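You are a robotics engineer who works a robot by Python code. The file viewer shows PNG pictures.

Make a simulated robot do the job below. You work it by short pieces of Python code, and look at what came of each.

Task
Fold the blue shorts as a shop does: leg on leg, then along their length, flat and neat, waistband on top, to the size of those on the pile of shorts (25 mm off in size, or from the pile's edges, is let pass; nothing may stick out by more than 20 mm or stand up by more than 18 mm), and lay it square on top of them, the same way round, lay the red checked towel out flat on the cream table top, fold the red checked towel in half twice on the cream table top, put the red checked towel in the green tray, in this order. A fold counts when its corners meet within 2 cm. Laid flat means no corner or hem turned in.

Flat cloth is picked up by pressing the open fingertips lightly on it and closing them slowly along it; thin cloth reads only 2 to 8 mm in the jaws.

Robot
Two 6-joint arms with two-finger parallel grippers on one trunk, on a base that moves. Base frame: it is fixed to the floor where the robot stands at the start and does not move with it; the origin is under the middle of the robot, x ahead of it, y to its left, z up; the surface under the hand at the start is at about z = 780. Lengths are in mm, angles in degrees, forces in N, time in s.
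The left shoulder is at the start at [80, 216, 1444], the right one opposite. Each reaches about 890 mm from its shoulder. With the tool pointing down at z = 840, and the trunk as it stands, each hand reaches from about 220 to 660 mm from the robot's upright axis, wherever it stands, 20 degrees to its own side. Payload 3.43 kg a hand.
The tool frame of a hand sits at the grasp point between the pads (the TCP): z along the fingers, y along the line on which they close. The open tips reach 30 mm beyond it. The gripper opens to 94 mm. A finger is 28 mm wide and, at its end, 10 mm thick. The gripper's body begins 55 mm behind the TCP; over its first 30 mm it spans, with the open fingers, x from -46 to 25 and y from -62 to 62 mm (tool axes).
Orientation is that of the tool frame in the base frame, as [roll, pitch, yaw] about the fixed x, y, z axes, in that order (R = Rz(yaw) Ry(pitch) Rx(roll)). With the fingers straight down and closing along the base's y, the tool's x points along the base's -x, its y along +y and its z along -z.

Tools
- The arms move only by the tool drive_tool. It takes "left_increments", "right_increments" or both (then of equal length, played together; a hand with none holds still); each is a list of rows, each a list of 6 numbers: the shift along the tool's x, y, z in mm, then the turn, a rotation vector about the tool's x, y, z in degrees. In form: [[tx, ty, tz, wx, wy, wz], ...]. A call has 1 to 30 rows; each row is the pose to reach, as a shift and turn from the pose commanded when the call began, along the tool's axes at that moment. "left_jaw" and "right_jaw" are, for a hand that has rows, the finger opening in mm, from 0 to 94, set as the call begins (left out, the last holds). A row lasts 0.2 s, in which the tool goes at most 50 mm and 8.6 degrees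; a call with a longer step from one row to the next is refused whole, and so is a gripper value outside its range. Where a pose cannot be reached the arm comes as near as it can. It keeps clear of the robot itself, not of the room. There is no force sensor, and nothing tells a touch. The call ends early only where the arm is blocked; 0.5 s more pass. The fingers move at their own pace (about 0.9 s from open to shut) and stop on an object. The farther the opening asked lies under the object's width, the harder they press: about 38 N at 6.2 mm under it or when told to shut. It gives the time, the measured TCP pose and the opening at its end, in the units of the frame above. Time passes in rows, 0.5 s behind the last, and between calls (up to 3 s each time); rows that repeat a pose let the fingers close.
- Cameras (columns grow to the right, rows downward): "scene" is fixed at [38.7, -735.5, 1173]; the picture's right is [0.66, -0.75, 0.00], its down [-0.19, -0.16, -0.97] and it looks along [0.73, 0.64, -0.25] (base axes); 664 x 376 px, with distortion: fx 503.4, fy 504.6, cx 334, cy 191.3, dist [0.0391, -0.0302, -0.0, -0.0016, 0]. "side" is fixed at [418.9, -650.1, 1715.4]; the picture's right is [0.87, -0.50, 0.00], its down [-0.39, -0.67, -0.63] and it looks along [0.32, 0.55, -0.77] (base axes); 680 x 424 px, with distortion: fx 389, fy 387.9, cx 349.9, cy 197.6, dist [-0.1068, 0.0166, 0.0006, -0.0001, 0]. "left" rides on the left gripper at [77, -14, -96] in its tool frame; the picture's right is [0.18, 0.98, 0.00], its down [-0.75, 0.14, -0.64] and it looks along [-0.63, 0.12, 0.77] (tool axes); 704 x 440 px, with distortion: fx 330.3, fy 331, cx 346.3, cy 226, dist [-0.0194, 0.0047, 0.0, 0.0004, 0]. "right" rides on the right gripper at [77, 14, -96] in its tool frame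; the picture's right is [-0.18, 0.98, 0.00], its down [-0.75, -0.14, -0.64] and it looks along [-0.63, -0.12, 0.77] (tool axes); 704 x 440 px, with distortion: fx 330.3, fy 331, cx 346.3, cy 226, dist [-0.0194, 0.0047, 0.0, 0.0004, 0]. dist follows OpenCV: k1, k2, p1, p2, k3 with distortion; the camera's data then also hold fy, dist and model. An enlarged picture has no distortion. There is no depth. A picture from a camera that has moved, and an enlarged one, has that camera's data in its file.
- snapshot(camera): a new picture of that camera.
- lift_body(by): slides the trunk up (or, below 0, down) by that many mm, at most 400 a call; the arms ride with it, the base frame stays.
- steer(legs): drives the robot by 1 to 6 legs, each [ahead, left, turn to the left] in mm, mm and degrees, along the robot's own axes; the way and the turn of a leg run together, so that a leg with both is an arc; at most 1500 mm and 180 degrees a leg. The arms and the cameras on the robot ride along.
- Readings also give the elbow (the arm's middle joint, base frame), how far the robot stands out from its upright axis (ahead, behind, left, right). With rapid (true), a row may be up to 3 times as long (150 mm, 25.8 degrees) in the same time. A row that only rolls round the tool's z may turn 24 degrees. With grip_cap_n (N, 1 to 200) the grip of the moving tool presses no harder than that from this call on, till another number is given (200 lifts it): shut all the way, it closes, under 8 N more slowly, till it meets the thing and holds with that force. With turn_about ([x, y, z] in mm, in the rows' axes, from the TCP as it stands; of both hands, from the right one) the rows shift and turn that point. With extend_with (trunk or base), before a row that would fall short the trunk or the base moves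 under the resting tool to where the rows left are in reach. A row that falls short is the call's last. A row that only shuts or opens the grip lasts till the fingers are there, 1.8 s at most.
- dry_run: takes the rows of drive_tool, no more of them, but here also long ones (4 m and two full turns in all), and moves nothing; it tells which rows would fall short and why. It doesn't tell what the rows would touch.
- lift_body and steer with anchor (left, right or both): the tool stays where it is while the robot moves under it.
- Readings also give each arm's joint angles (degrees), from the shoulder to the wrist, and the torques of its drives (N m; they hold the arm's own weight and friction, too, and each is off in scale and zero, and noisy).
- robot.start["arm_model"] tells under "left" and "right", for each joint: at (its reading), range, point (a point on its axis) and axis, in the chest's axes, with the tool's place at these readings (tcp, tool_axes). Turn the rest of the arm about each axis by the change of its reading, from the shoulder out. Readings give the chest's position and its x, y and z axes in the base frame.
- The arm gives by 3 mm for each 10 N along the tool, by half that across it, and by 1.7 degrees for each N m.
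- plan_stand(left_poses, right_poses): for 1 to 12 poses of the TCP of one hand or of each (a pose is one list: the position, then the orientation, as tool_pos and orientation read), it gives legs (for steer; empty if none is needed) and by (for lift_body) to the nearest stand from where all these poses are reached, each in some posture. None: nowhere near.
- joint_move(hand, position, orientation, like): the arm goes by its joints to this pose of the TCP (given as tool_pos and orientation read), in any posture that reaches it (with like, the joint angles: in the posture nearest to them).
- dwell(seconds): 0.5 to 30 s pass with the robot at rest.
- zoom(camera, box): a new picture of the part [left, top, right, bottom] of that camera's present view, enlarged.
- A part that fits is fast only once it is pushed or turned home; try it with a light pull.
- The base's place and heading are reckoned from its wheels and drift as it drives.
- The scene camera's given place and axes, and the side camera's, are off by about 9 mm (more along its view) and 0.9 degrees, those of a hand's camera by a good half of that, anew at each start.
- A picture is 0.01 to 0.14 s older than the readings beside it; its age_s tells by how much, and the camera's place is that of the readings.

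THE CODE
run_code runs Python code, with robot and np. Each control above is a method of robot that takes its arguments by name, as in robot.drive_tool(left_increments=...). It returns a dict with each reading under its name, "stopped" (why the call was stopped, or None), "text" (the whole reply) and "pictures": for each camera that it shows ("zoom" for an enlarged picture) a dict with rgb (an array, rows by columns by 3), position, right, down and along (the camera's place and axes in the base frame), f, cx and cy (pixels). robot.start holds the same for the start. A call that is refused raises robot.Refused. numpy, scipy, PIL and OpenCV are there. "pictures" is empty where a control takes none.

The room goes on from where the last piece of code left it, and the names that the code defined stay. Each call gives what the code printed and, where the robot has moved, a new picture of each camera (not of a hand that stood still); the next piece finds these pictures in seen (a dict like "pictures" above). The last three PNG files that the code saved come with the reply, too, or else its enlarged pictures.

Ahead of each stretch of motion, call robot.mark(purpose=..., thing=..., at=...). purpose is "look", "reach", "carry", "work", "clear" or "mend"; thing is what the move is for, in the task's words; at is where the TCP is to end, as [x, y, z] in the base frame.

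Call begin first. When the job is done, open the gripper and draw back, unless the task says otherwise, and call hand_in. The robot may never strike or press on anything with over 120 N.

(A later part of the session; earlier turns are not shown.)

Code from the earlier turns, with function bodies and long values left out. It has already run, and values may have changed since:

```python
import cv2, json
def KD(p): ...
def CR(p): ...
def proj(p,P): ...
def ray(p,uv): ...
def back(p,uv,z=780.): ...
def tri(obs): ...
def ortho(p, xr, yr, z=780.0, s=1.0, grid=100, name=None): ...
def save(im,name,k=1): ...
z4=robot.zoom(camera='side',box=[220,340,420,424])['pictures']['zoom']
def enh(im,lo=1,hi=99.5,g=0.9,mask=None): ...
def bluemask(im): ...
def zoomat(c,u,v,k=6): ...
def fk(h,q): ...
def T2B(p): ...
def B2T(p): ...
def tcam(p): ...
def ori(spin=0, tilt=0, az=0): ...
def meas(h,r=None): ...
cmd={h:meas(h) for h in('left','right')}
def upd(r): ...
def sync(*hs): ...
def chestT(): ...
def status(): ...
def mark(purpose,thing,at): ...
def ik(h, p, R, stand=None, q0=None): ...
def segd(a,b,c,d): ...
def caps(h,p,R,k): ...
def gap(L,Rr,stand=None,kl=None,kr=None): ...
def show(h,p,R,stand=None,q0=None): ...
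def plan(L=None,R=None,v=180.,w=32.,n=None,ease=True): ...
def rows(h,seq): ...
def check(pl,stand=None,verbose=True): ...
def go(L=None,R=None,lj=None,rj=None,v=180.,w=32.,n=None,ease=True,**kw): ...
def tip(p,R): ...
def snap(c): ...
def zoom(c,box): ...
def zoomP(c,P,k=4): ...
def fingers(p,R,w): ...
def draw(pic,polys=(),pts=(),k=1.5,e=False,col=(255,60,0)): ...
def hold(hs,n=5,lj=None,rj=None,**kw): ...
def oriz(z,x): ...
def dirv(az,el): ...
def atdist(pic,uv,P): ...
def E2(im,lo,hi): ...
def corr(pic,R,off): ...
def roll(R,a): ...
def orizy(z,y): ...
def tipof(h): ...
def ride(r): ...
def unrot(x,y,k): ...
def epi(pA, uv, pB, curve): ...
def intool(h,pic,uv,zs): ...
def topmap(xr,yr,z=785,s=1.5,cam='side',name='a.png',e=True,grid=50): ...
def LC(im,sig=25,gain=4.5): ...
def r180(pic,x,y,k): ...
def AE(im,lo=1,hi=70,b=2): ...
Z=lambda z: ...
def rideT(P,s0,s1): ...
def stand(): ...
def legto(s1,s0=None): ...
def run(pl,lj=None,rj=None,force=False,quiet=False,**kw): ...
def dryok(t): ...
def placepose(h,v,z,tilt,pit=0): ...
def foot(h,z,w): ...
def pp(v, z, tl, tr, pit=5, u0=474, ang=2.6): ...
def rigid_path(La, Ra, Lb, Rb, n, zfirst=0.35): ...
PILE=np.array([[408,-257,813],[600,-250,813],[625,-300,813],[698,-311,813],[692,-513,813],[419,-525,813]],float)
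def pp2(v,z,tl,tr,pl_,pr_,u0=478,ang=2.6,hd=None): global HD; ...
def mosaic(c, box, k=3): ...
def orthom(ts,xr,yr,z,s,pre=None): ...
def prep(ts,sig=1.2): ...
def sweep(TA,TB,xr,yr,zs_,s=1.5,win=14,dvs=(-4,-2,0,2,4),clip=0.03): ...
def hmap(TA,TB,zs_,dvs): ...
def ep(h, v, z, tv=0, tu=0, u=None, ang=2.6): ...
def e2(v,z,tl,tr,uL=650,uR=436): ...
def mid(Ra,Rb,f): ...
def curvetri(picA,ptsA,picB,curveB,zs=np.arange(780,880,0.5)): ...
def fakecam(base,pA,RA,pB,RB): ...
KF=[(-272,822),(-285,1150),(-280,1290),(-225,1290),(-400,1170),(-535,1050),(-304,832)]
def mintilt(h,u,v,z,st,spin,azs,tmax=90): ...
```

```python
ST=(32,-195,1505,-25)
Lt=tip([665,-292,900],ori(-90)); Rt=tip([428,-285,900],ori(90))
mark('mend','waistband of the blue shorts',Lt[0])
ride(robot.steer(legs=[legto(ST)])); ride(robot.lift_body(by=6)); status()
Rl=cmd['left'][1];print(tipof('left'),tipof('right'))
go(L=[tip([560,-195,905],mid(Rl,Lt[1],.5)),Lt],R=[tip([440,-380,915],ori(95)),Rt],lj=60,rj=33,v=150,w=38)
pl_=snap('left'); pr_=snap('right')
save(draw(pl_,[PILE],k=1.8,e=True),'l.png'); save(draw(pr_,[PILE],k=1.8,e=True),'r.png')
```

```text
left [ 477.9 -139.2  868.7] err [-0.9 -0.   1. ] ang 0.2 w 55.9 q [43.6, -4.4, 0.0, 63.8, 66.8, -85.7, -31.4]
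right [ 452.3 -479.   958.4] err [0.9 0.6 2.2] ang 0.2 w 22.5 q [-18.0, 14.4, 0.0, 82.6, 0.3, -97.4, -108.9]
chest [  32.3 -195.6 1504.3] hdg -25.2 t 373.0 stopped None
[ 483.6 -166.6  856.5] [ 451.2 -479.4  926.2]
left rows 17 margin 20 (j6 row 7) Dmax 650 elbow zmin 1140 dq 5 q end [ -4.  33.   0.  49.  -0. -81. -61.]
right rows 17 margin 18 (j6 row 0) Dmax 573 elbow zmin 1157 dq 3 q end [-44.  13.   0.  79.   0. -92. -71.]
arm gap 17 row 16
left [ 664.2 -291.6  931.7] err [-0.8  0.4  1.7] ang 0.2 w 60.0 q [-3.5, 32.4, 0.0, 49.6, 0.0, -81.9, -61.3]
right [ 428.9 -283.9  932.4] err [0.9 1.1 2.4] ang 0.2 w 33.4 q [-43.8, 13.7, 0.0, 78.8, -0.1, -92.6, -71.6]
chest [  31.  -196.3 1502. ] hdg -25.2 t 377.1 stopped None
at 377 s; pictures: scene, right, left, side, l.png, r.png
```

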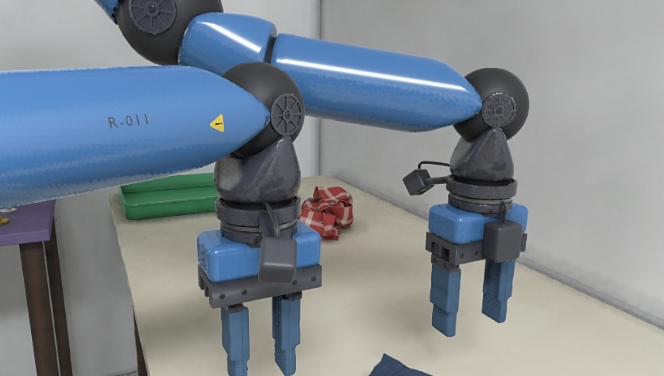

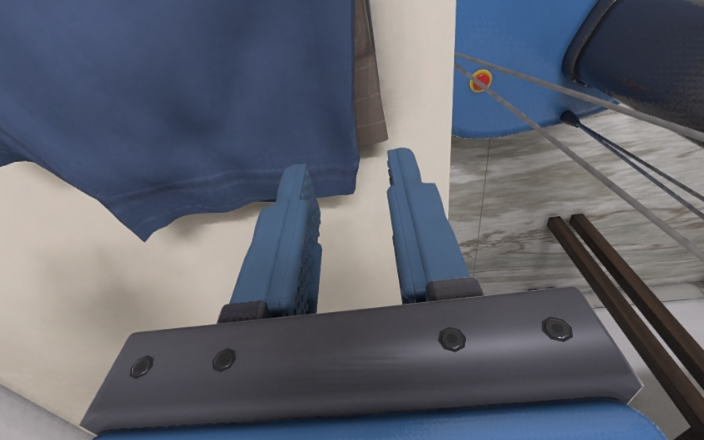

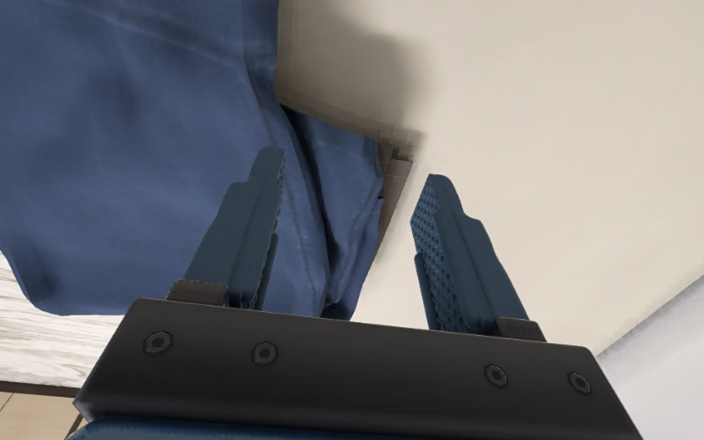

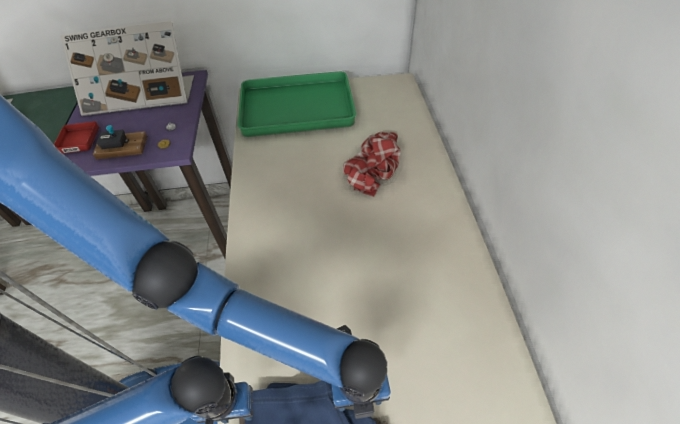

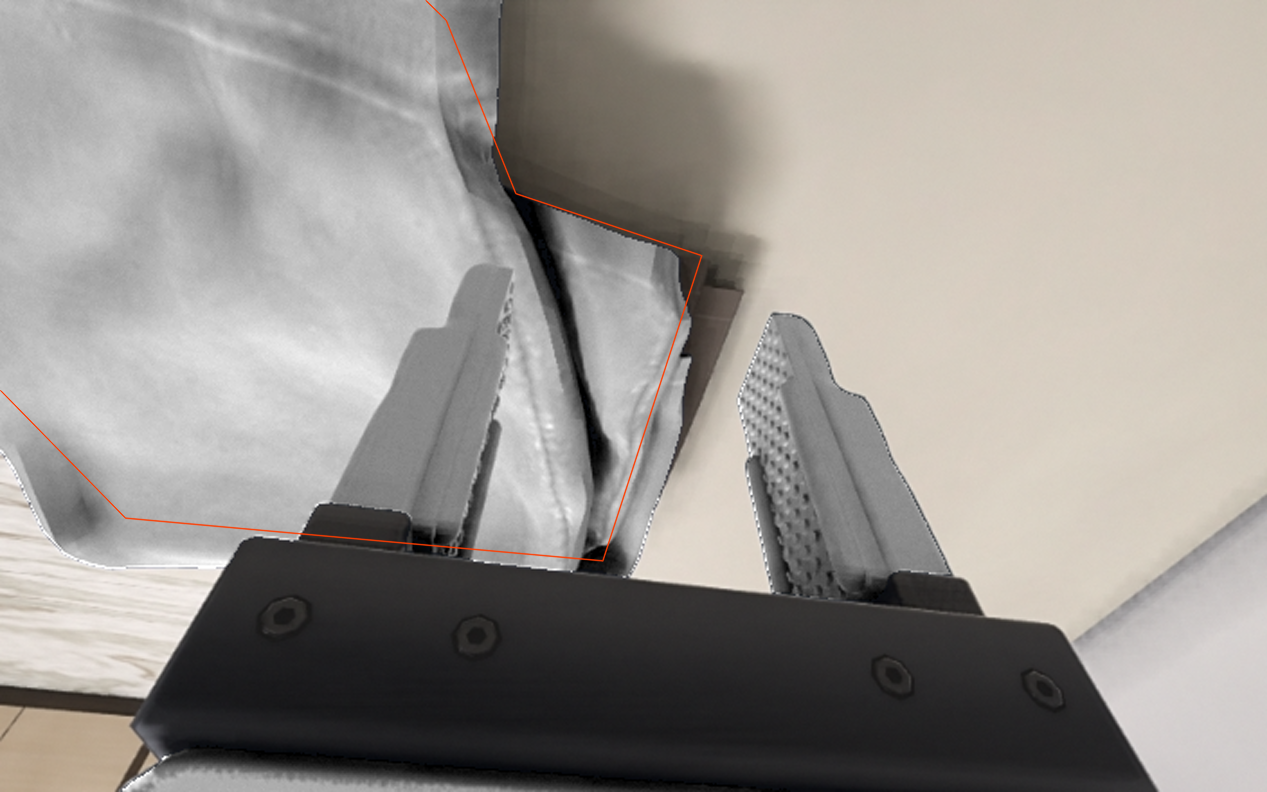

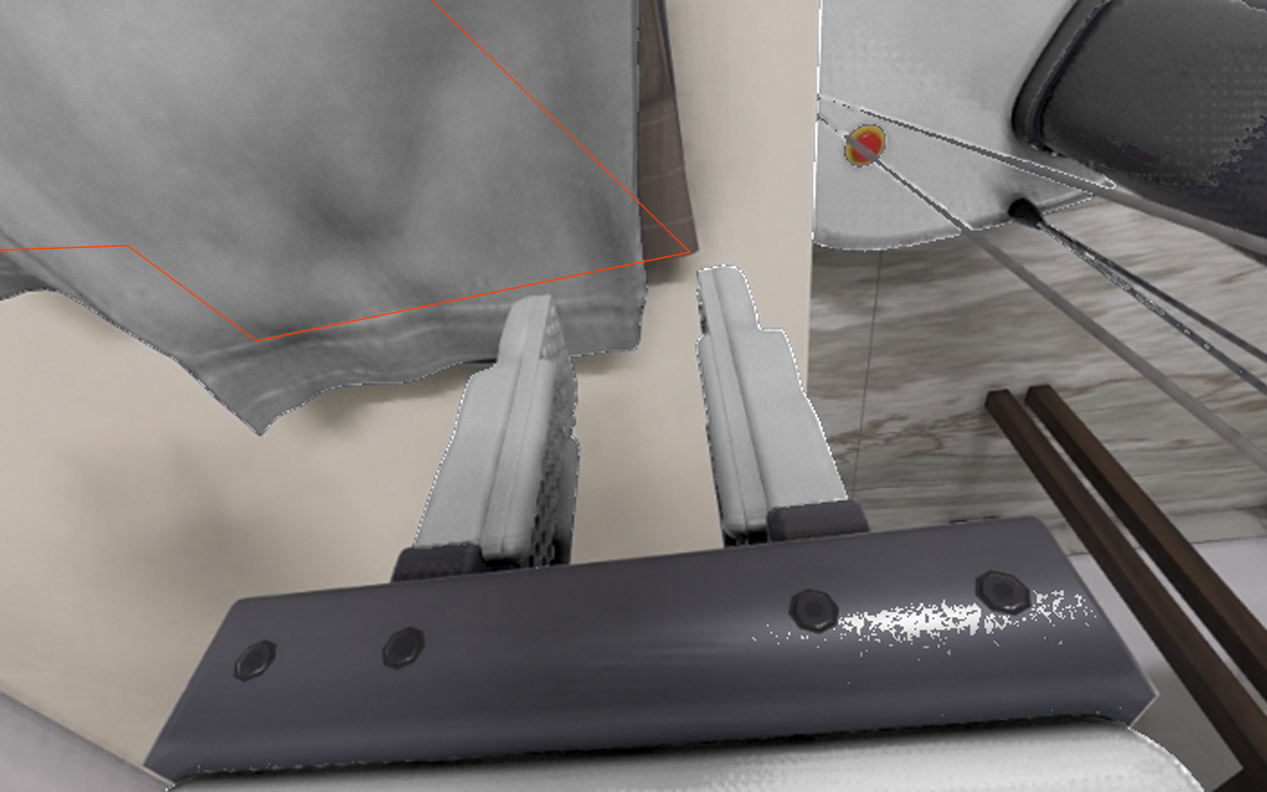

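```python
z1=zoom('left',[225,40,405,260])
g=z1['rgb'].astype(np.float32);g=cv2.GaussianBlur(g,(0,0),1.2)
save((np.clip((g/110)**0.5,0,1)*255).astype(np.uint8),'a.png',2)
for nm,uv in (('A edge 1',(500,20)),('A edge 2',(494,150)),('A3',(512,200)),('A4',(560,330)),('A5',(590,440)),('hemB',(678,255)),('hemB in',(540,203)),('hemA',(690,355))):
    print(nm,[back(pl_,np.array(uv)/1.8,z).round() for z in (815,830,845)])
for nm,uv in (('near corner',(638,347)),('near edge',(643,262)),('ne2',(637,150)),('pile',(698,250)),('far corner',(260,435))):
    print(nm,[back(pr_,np.array(uv)/1.8,z).round() for z in (813,825,840)])
```

```text
A edge 1 [array([ 617., -247.,  815.]), array([ 619., -245.,  830.]), array([ 621., -242.,  845.])]
A edge 2 [array([ 617., -286.,  815.]), array([ 619., -281.,  830.]), array([ 622., -276.,  845.])]
A3 [array([ 624., -302.,  815.]), array([ 626., -296.,  830.]), array([ 628., -290.,  845.])]
A4 [array([ 648., -354.,  815.]), array([ 648., -344.,  830.]), array([ 648., -335.,  845.])]
A5 [array([ 670., -415.,  815.]), array([ 669., -401.,  830.]), array([ 667., -387.,  845.])]
hemB [array([ 689., -312.,  815.]), array([ 686., -305.,  830.]), array([ 683., -298.,  845.])]
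hemB in [array([ 634., -301.,  815.]), array([ 636., -295.,  830.]), array([ 637., -289.,  845.])]
hemA [array([ 705., -356.,  815.]), array([ 701., -347.,  830.]), array([ 697., -337.,  845.])]
near corner [array([ 435., -216.,  813.]), array([ 434., -224.,  825.]), array([ 433., -234.,  840.])]
near edge [array([ 426., -256.,  813.]), array([ 426., -262.,  825.]), array([ 425., -269.,  840.])]
ne2 [array([ 422., -298.,  813.]), array([ 421., -302.,  825.]), array([ 421., -306.,  840.])]
pile [array([ 404., -257.,  813.]), array([ 405., -263.,  825.]), array([ 406., -270.,  840.])]
far corner [array([ 630., -198.,  813.]), array([ 618., -207.,  825.]), array([ 603., -218.,  840.])]
at 377 s; pictures: a.png
```

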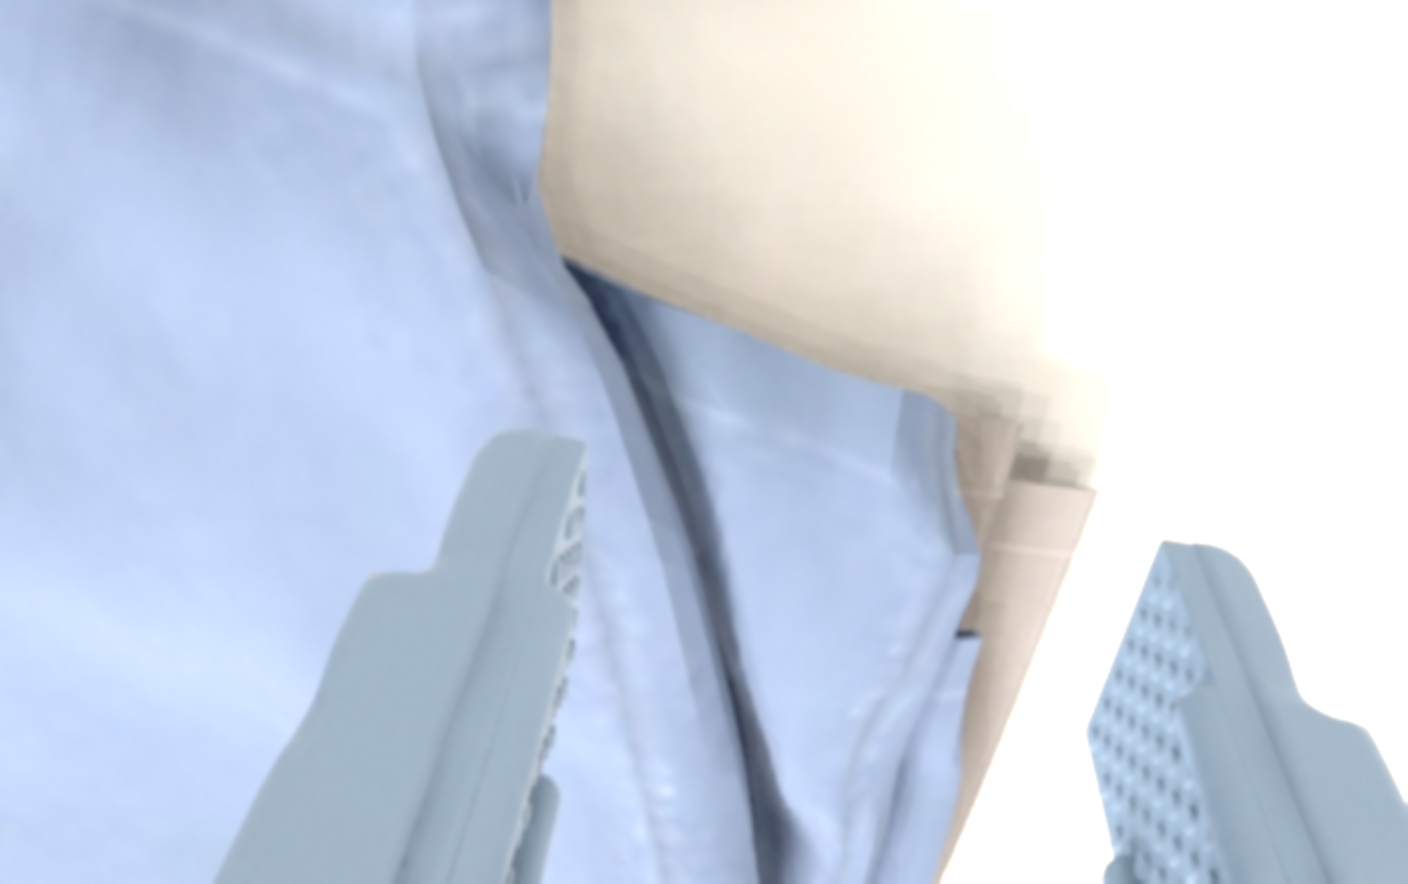

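```python
zC=pl_
Lt=tip([662,-262,848],ori(-165))
mark('look','waistband of the blue shorts',Lt[0])
go(L=[Lt],lj=80,v=120,w=40)
pl_=snap('left')
save(draw(pl_,[PILE],k=1.8,e=True),'l.png')
z1=zoomP('left',[615,-270,820],2.5)
g=cv2.GaussianBlur(z1['rgb'].astype(np.float32),(0,0),1.2)
save((np.clip((g/130)**0.6,0,1)*255).astype(np.uint8),'a.png',2)
```

```text
left rows 11 margin 33 (j7 row 10) Dmax 667 elbow zmin 1217 dq 8 q end [  -1.   33.    0.   38.   -0.  -71. -139.]
arm gap 17 row 0
left [ 661.6 -260.   879. ] err [-0.4  2.   1. ] ang 0.2 w 80.1 q [-0.7, 33.2, 0.0, 38.2, 0.1, -71.4, -139.1]
right [ 429.  -284.1  932.3] err [1.  0.9 2.3] ang 0.2 w 33.4 q [-43.8, 13.7, 0.0, 78.8, -0.1, -92.6, -71.7]
chest [  31.1 -196.2 1502. ] hdg -25.2 t 379.6 stopped None
at 380 s; pictures: scene, left, side, l.png, a.png
```

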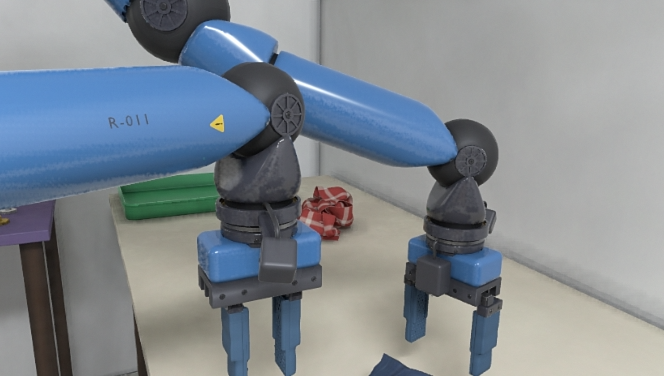

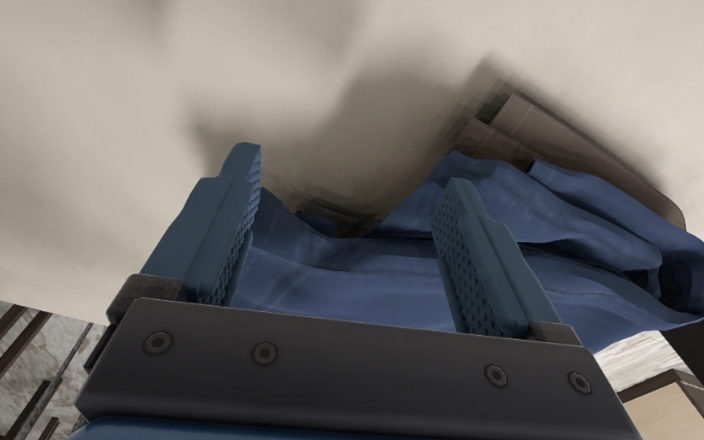

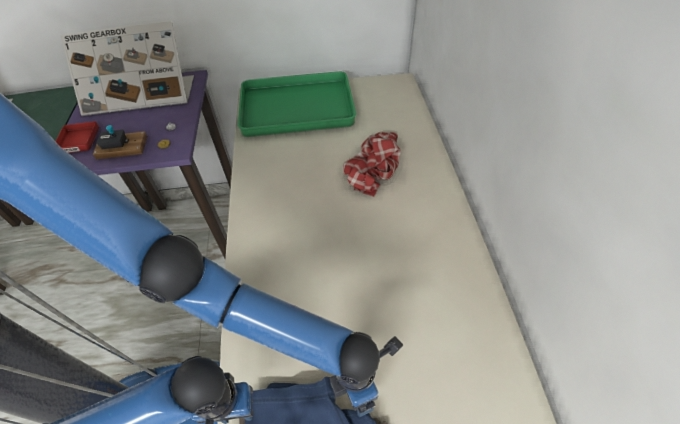

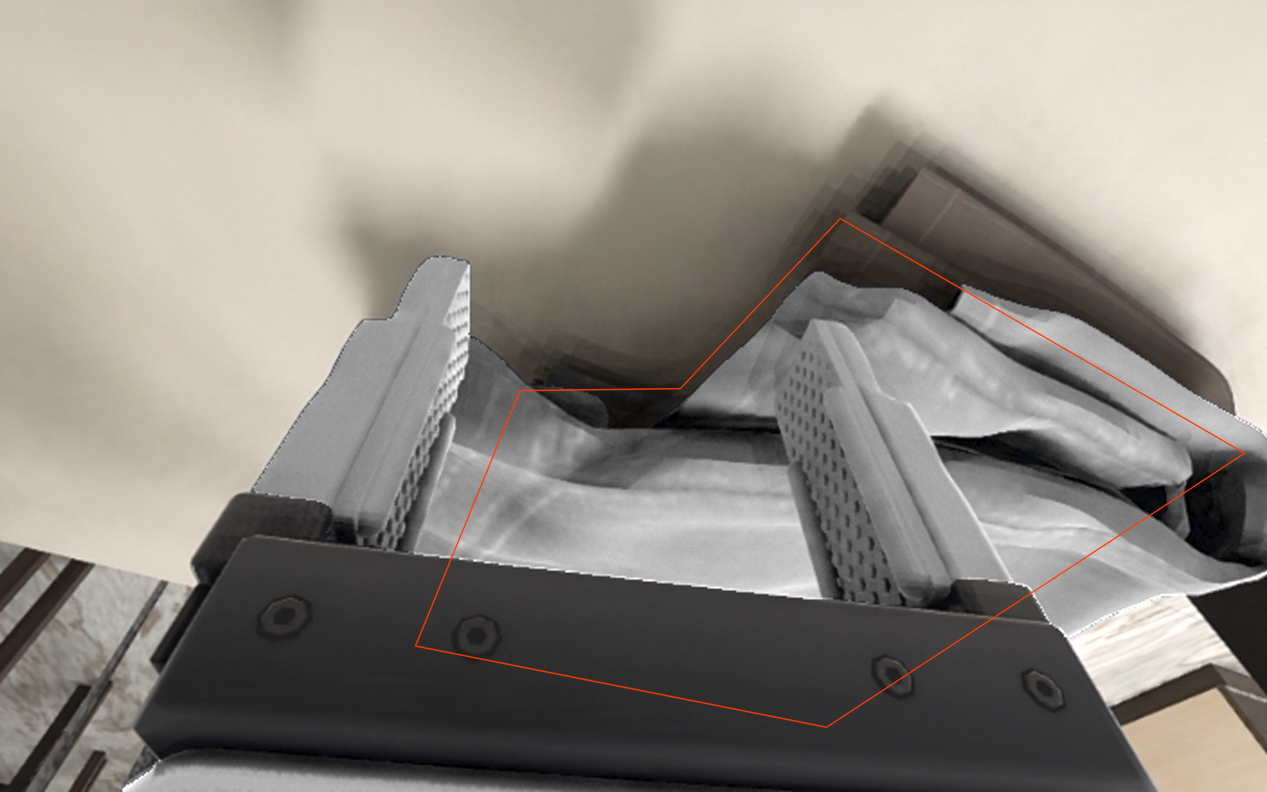

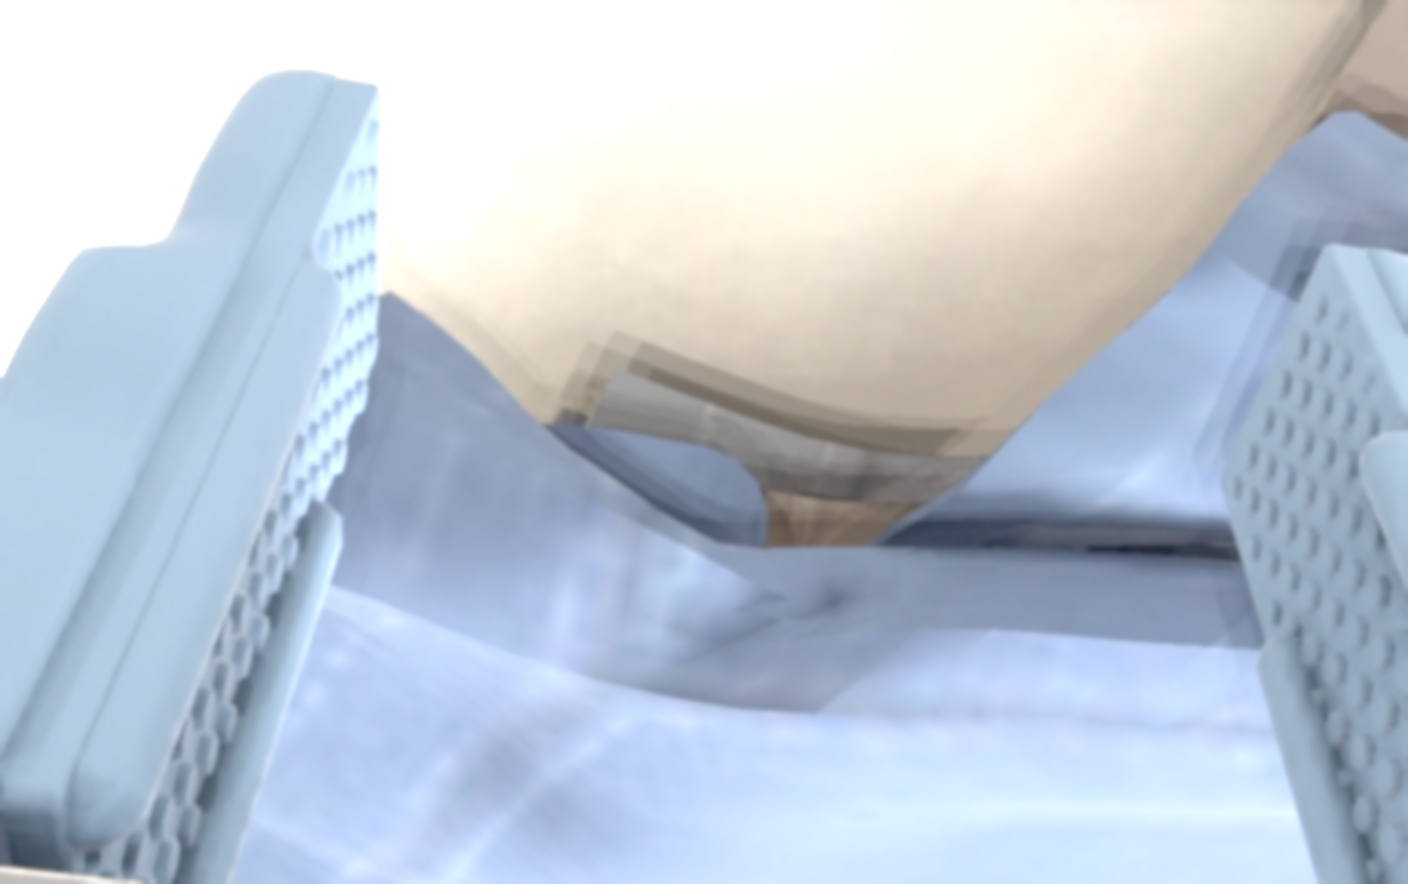

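```python
zD=pl_
for nm,uv in (('a',(550,428)),('b',(660,432)),('c',(730,455)),('d',(765,495)),('e',(765,545)),('pile corner',(625,372)),('hemB in',(875,543)),('gap',(1150,548))):
    print(nm,[back(z1,np.array(uv)/2,z).round() for z in (790,805,815,825)])
z2=zoomat('left',325,225,6)
g=cv2.GaussianBlur(z2['rgb'].astype(np.float32),(0,0),1.5)
save((np.clip((g/80)**0.7,0,1)*255).astype(np.uint8),'a.png',2)
z3=zoom('left',[480,190,704,340])
g=cv2.GaussianBlur(z3['rgb'].astype(np.float32),(0,0),1.)
save((np.clip((g/140)**0.6,0,1)*255).astype(np.uint8),'b.png',2)
```

```text
a [array([ 585., -257.,  790.]), array([ 597., -254.,  805.]), array([ 605., -253.,  815.]), array([ 613., -251.,  825.])]
b [array([ 591., -271.,  790.]), array([ 603., -268.,  805.]), array([ 610., -265.,  815.]), array([ 618., -263.,  825.])]
c [array([ 592., -282.,  790.]), array([ 603., -278.,  805.]), array([ 611., -275.,  815.]), array([ 618., -272.,  825.])]
d [array([ 587., -290.,  790.]), array([ 599., -285.,  805.]), array([ 607., -281.,  815.]), array([ 614., -278.,  825.])]
e [array([ 578., -294.,  790.]), array([ 591., -289.,  805.]), array([ 599., -285.,  815.]), array([ 607., -281.,  825.])]
pile corner [array([ 599., -263.,  790.]), array([ 610., -260.,  805.]), array([ 617., -258.,  815.]), array([ 624., -256.,  825.])]
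hemB in [array([ 586., -309.,  790.]), array([ 598., -302.,  805.]), array([ 605., -298.,  815.]), array([ 613., -293.,  825.])]
gap [array([ 603., -347.,  790.]), array([ 613., -337.,  805.]), array([ 620., -331.,  815.]), array([ 627., -324.,  825.])]
at 380 s; pictures: a.png, b.png
```

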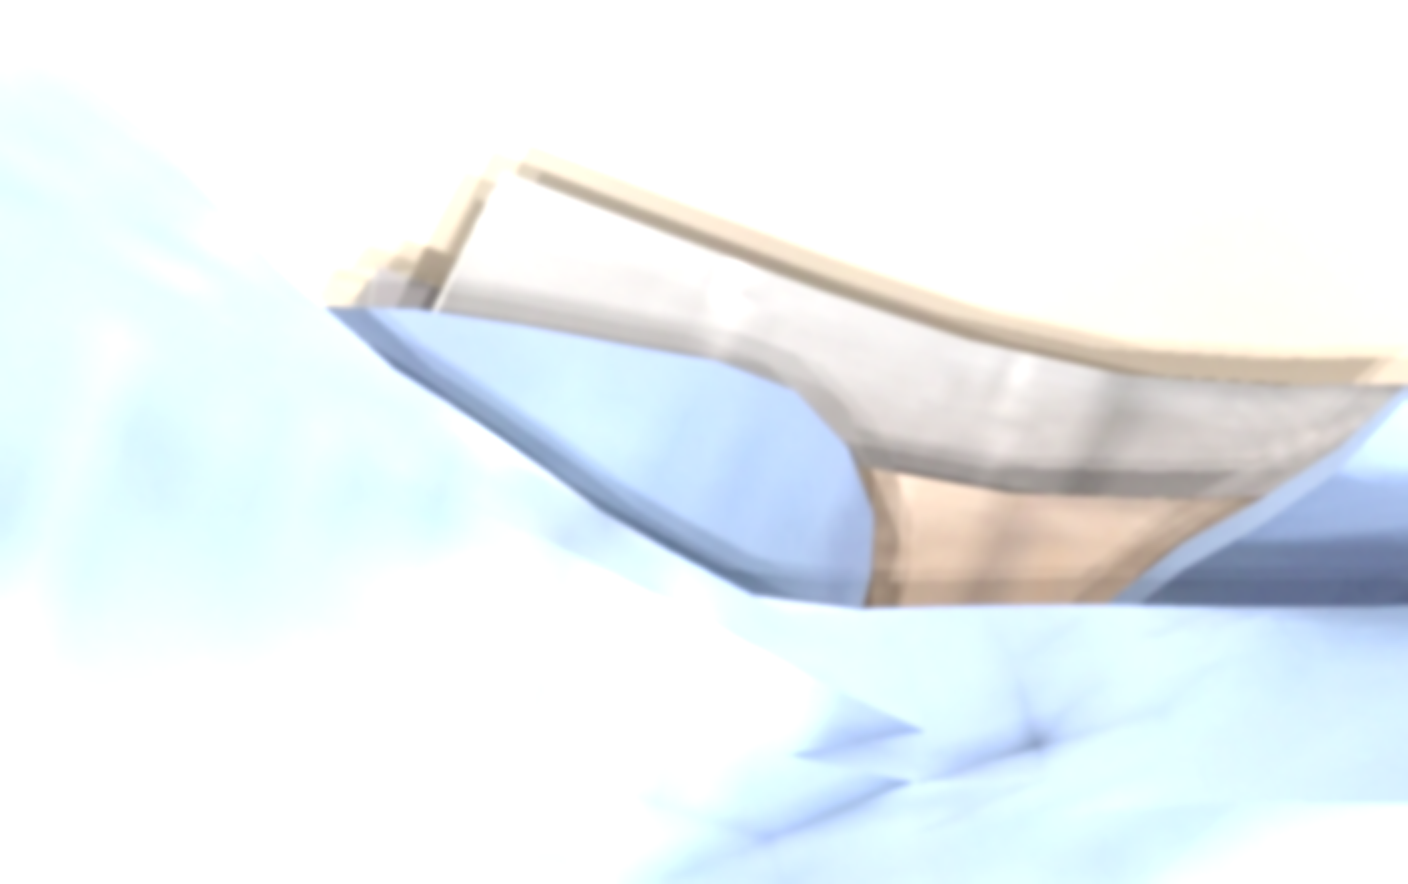

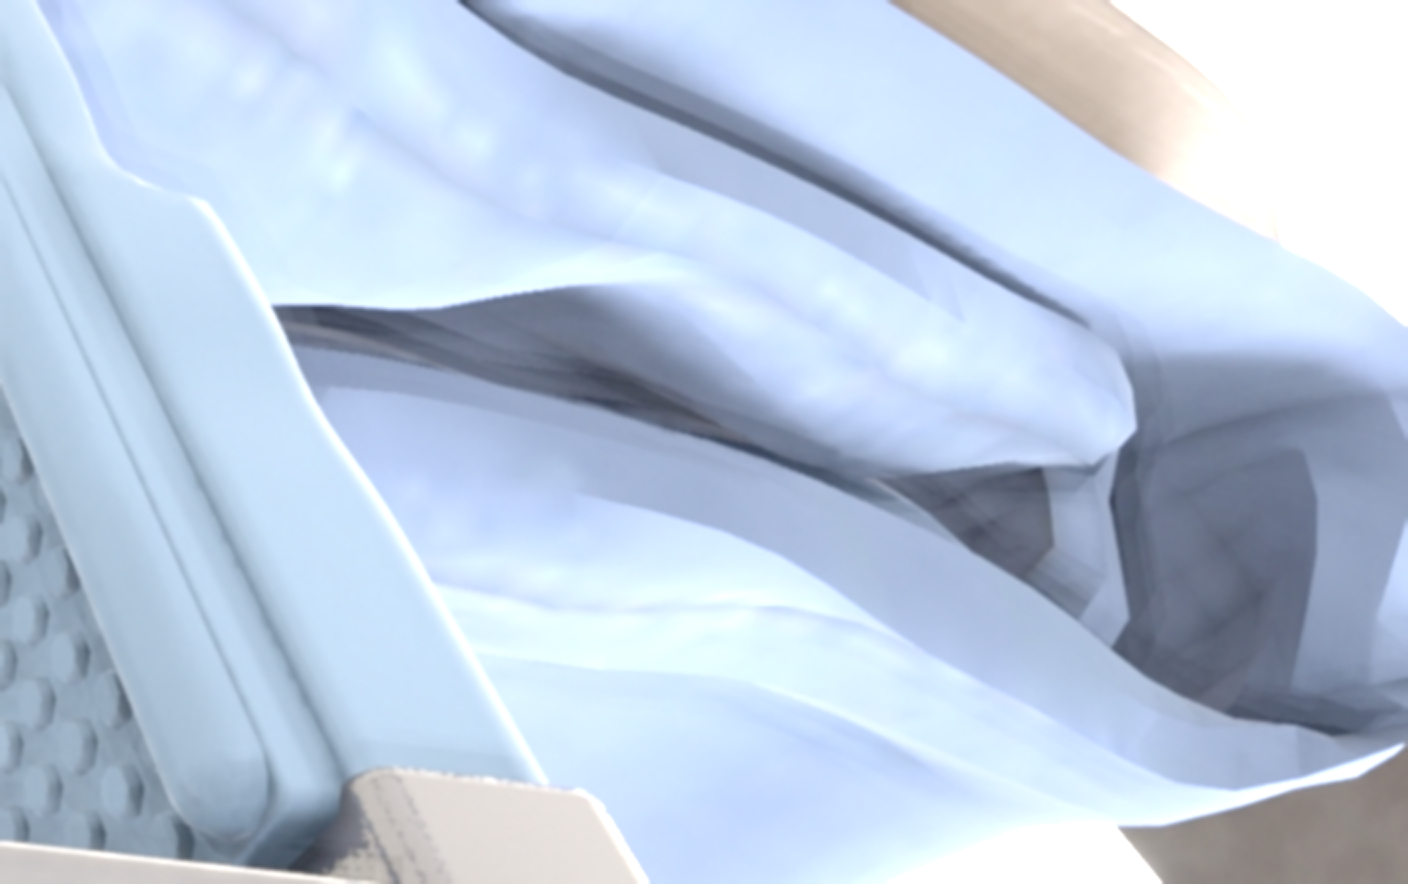

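```python
print('B fold',[back(z3,np.array((1135,430))/2,z).round() for z in (825,835)])
RL=ori(-90,10,180); RR=ori(90,10,0)
gL=tip([601,-268,817],RL); gR=tip([429,-272,820],RR)
pL=tip([608,-268,900],RL); pR=tip([421,-272,903],RR)
st=list(stand());st[2]-=35
show('left',*gL,st);show('right',*gR,st);print(gap(gL,gR,st),gap(tip([588,-268,817],RL),gR,st))
for tt,az in((15,20),(15,45),(20,45)):
    print(tt,az,gap(tip([588,-268,817],RL),tip([429,-272,820],ori(90,tt,az)),st))
```

```text
B fold [array([ 680., -486.,  825.]), array([ 683., -468.,  835.])]
left [ 606. -268.  847.] q [ -2.  29.   0.  46.   5. -84. -63.] margin 31(j6) D 655 elbow z 1168 OK
right [ 424. -272.  850.] q [-47.   9.   0.  76.  -4. -76. -67.] margin 39(j6) D 582 elbow z 1115 OK
41.11692586319231 32.27946463506714
15 20 49.142977259668754
15 45 42.38927601630709
20 45 49.38940800037592
at 380 s; pictures: none, as the robot has not moved
```

```python
RR=ori(90,12,10);gR=tip([429,-272,820],RR)
mark('mend','waistband of the blue shorts',gL[0])
pL=tip([609,-268,895],RL); pR=tip([420,-273,897],RR)
go(L=[tip([650,-264,885],ori(-135,3,180)),pL],R=[tip([424,-280,900],ori(90,6,10)),pR],lj=58,v=120,w=40)
ride(robot.lift_body(by=-35));status()
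pl_=snap('left'); pr_=snap('right')
save(draw(pl_,fingers(*gL,58),k=1.8,e=True),'l.png'); save(draw(pr_,fingers(*gR,33),k=1.8,e=True),'r.png')
```

```text
left rows 11 margin 22 (j6 row 10) Dmax 664 elbow zmin 1197 dq 8 q end [ -2.  27.   0.  57.   5. -93. -63.]
right rows 11 margin 23 (j6 row 0) Dmax 570 elbow zmin 1145 dq 2 q end [-47.   5.   0.  88.  -2. -82. -68.]
arm gap 27 row 0
left [ 613.1 -267.3  925.9] err [-1.1  0.7  1.4] ang 0.2 w 58.0 q [-2.0, 27.0, 0.0, 57.0, 4.5, -92.7, -62.9]
right [ 415.5 -274.6  930.8] err [ 1.7 -0.6  4.5] ang 0.3 w 33.4 q [-46.7, 5.2, 0.0, 88.5, -2.1, -82.1, -68.6]
chest [  31.  -196.3 1502. ] hdg -25.2 t 382.3 stopped None
left [ 614.3 -266.9  891. ] err [-1.3  0.3 -4. ] ang 0.1 w 58.0 q [-1.9, 27.2, 0.0, 56.1, 4.4, -92.1, -63.2]
right [ 415.  -273.8  894.6] err [-0.2 -0.5 -2.2] ang 0.3 w 33.4 q [-46.7, 5.3, 0.0, 87.9, -2.1, -81.6, -68.6]
chest [  32.1 -195.4 1472.3] hdg -25.2 t 383.4 stopped None
at 383 s; pictures: scene, right, left, side, l.png, r.png
```

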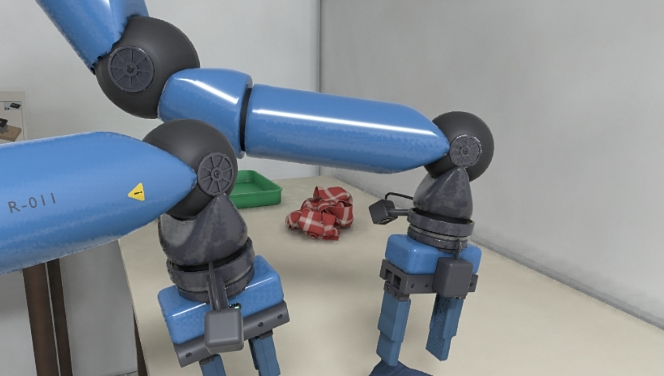

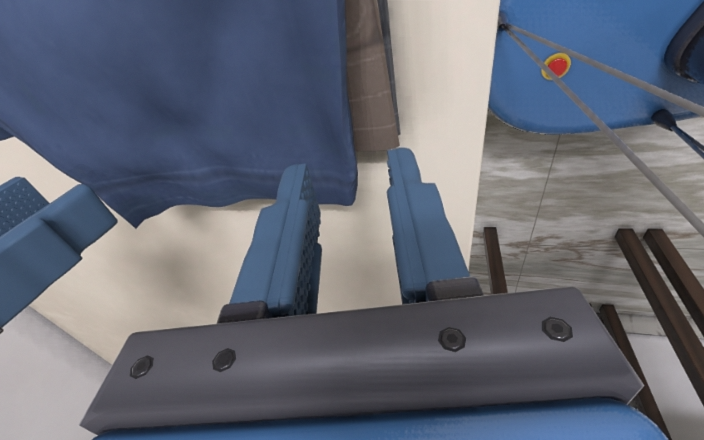

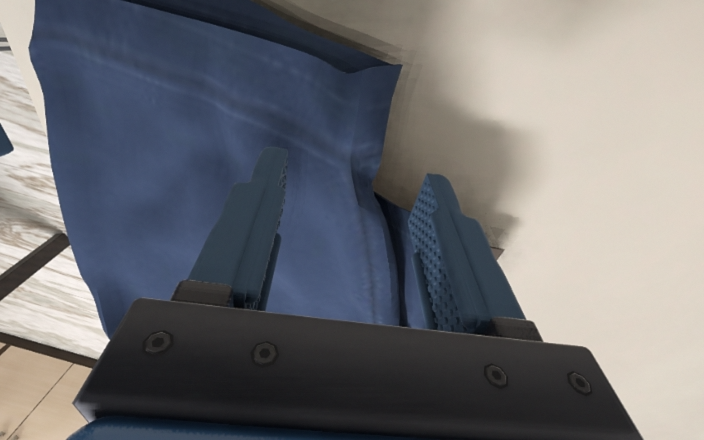

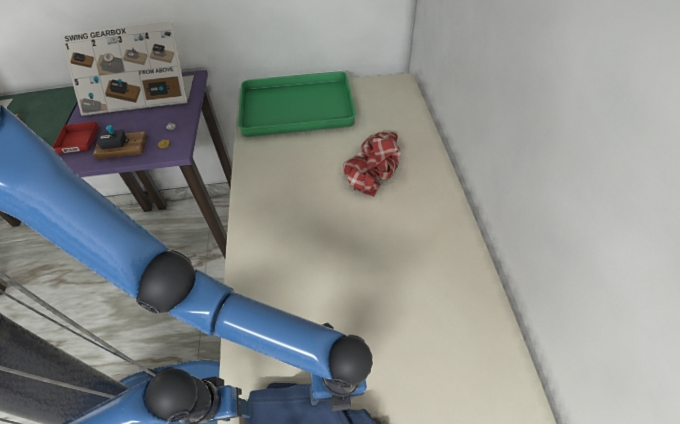

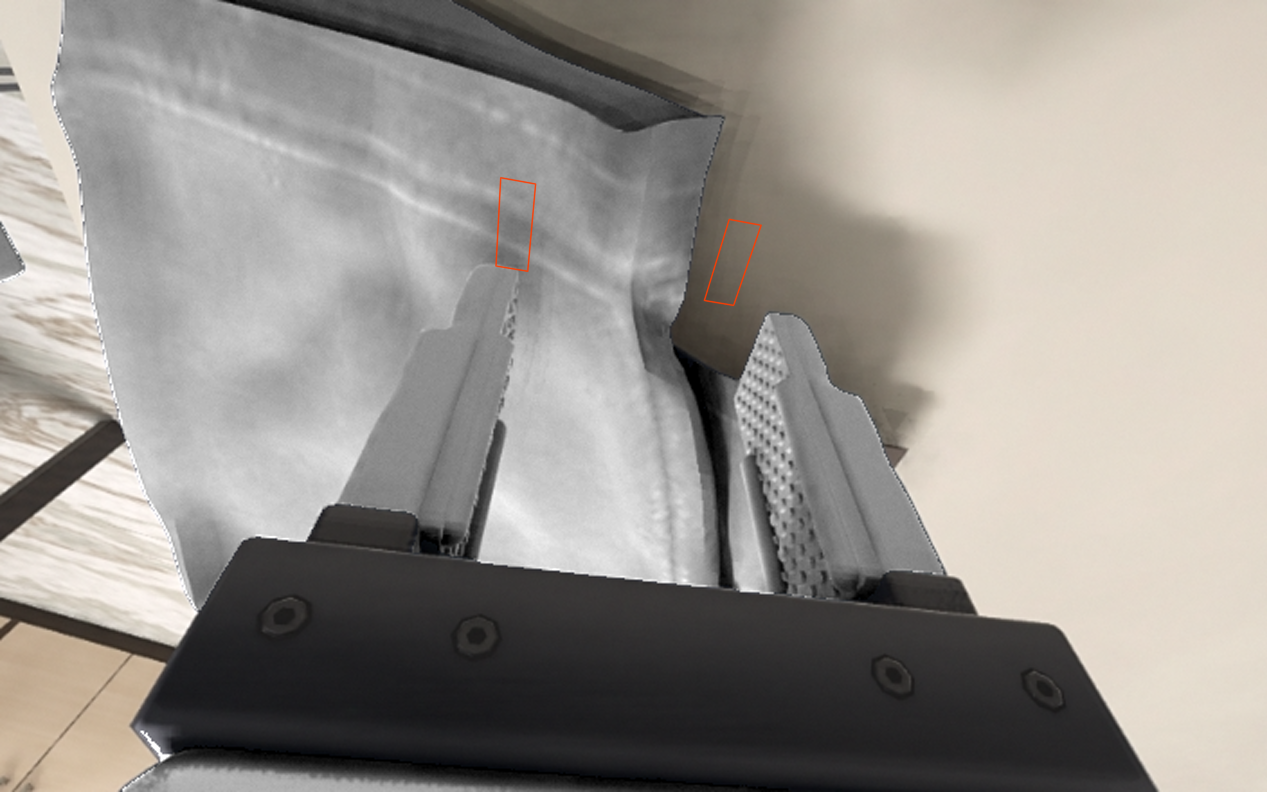

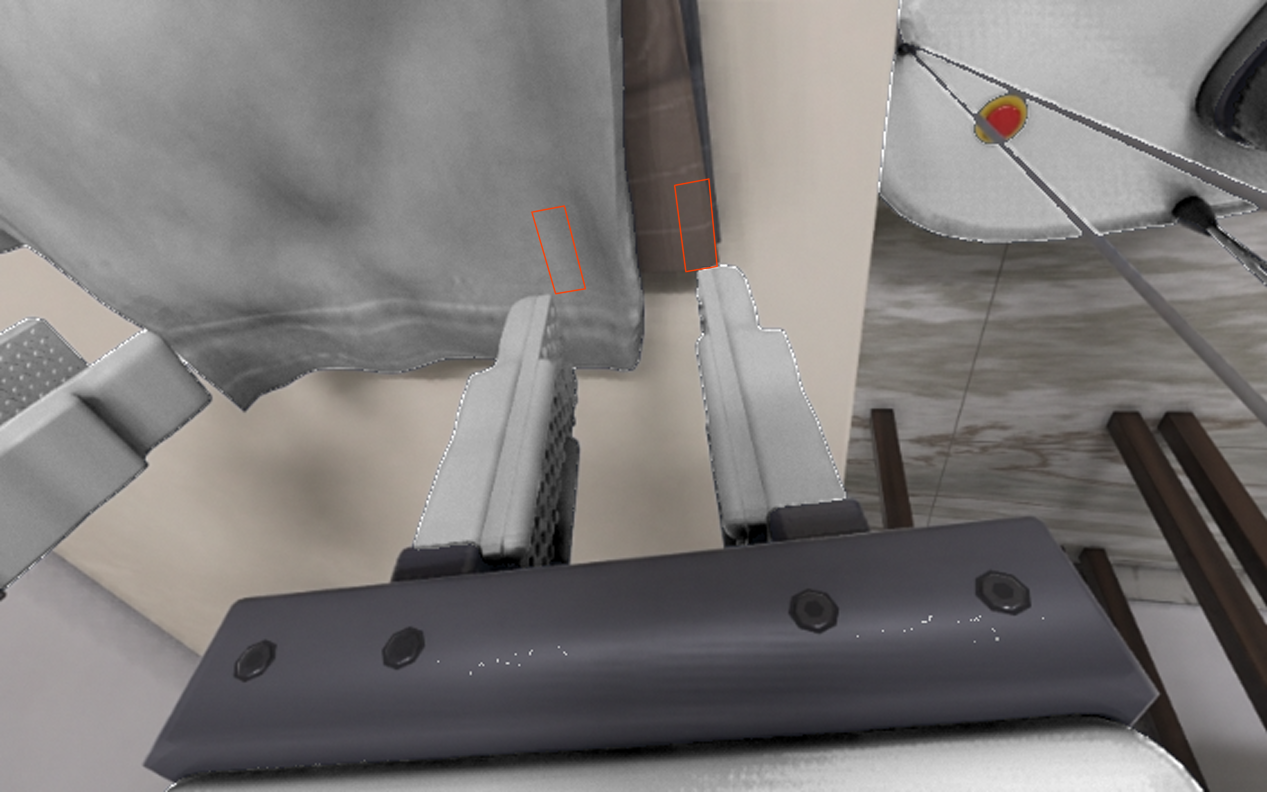

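```python
gL=tip([601,-268,817],RL); gR=tip([429,-271,820],RR)
go(L=[gL],R=[gR],v=70)
Ls=[tip([601-d,-268,817],RL) for d in (1,4,8,12,13,13,13)]
run({'left':Ls,'right':[gR]*len(Ls)},lj=0,rj=0)
pl_=snap('left'); pr_=snap('right')
save(enh(pl_['rgb']),'l.png',1.8); save(enh(pr_['rgb']),'r.png',1.8)
```

```text
left rows 5 margin 24 (j6 row 0) Dmax 658 elbow zmin 1168 dq 3 q end [ -2.  29.   0.  44.   5. -82. -63.]
right rows 5 margin 35 (j6 row 0) Dmax 579 elbow zmin 1115 dq 3 q end [-47.   7.   0.  77.  -2. -73. -68.]
arm gap 45 row 0
left [ 606.1 -267.9  846.6] err [-0.1  0.1  0.1] ang 0.8 w 57.8 q [-2.5, 28.8, 0.0, 44.9, 4.4, -81.9, -63.3]
right [ 421.8 -271.1  848.6] err [-1.1  0.9 -0.7] ang 0.3 w 33.4 q [-46.6, 7.7, 0.0, 76.2, -2.2, -72.3, -68.4]
chest [  28.6 -195.3 1472.9] hdg -25.2 t 384.8 stopped None
left rows 7 margin 31 (j6 row 4) Dmax 660 elbow zmin 1168 dq 2 q end [ -3.  27.   0.  48.   5. -84. -63.]
right rows 7 margin 43 (j6 row 0) Dmax 582 elbow zmin 1120 dq 0 q end [-47.   8.   0.  76.  -2. -72. -68.]
arm gap 45 row 4
left [ 595.  -267.4  846.6] err [1.8 0.6 0.1] ang 0.4 w 7.6 q [-3.2, 26.8, 0.0, 48.4, 4.4, -84.0, -62.1]
right [ 422.8 -272.3  846.2] err [-0.1 -0.2 -3.1] ang 0.3 w 0.1 q [-46.5, 7.7, 0.0, 76.2, -2.2, -72.3, -68.4]
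chest [  29.2 -195.5 1472.8] hdg -25.2 t 386.2 stopped None
at 386 s; pictures: scene, right, left, side, l.png, r.png
```

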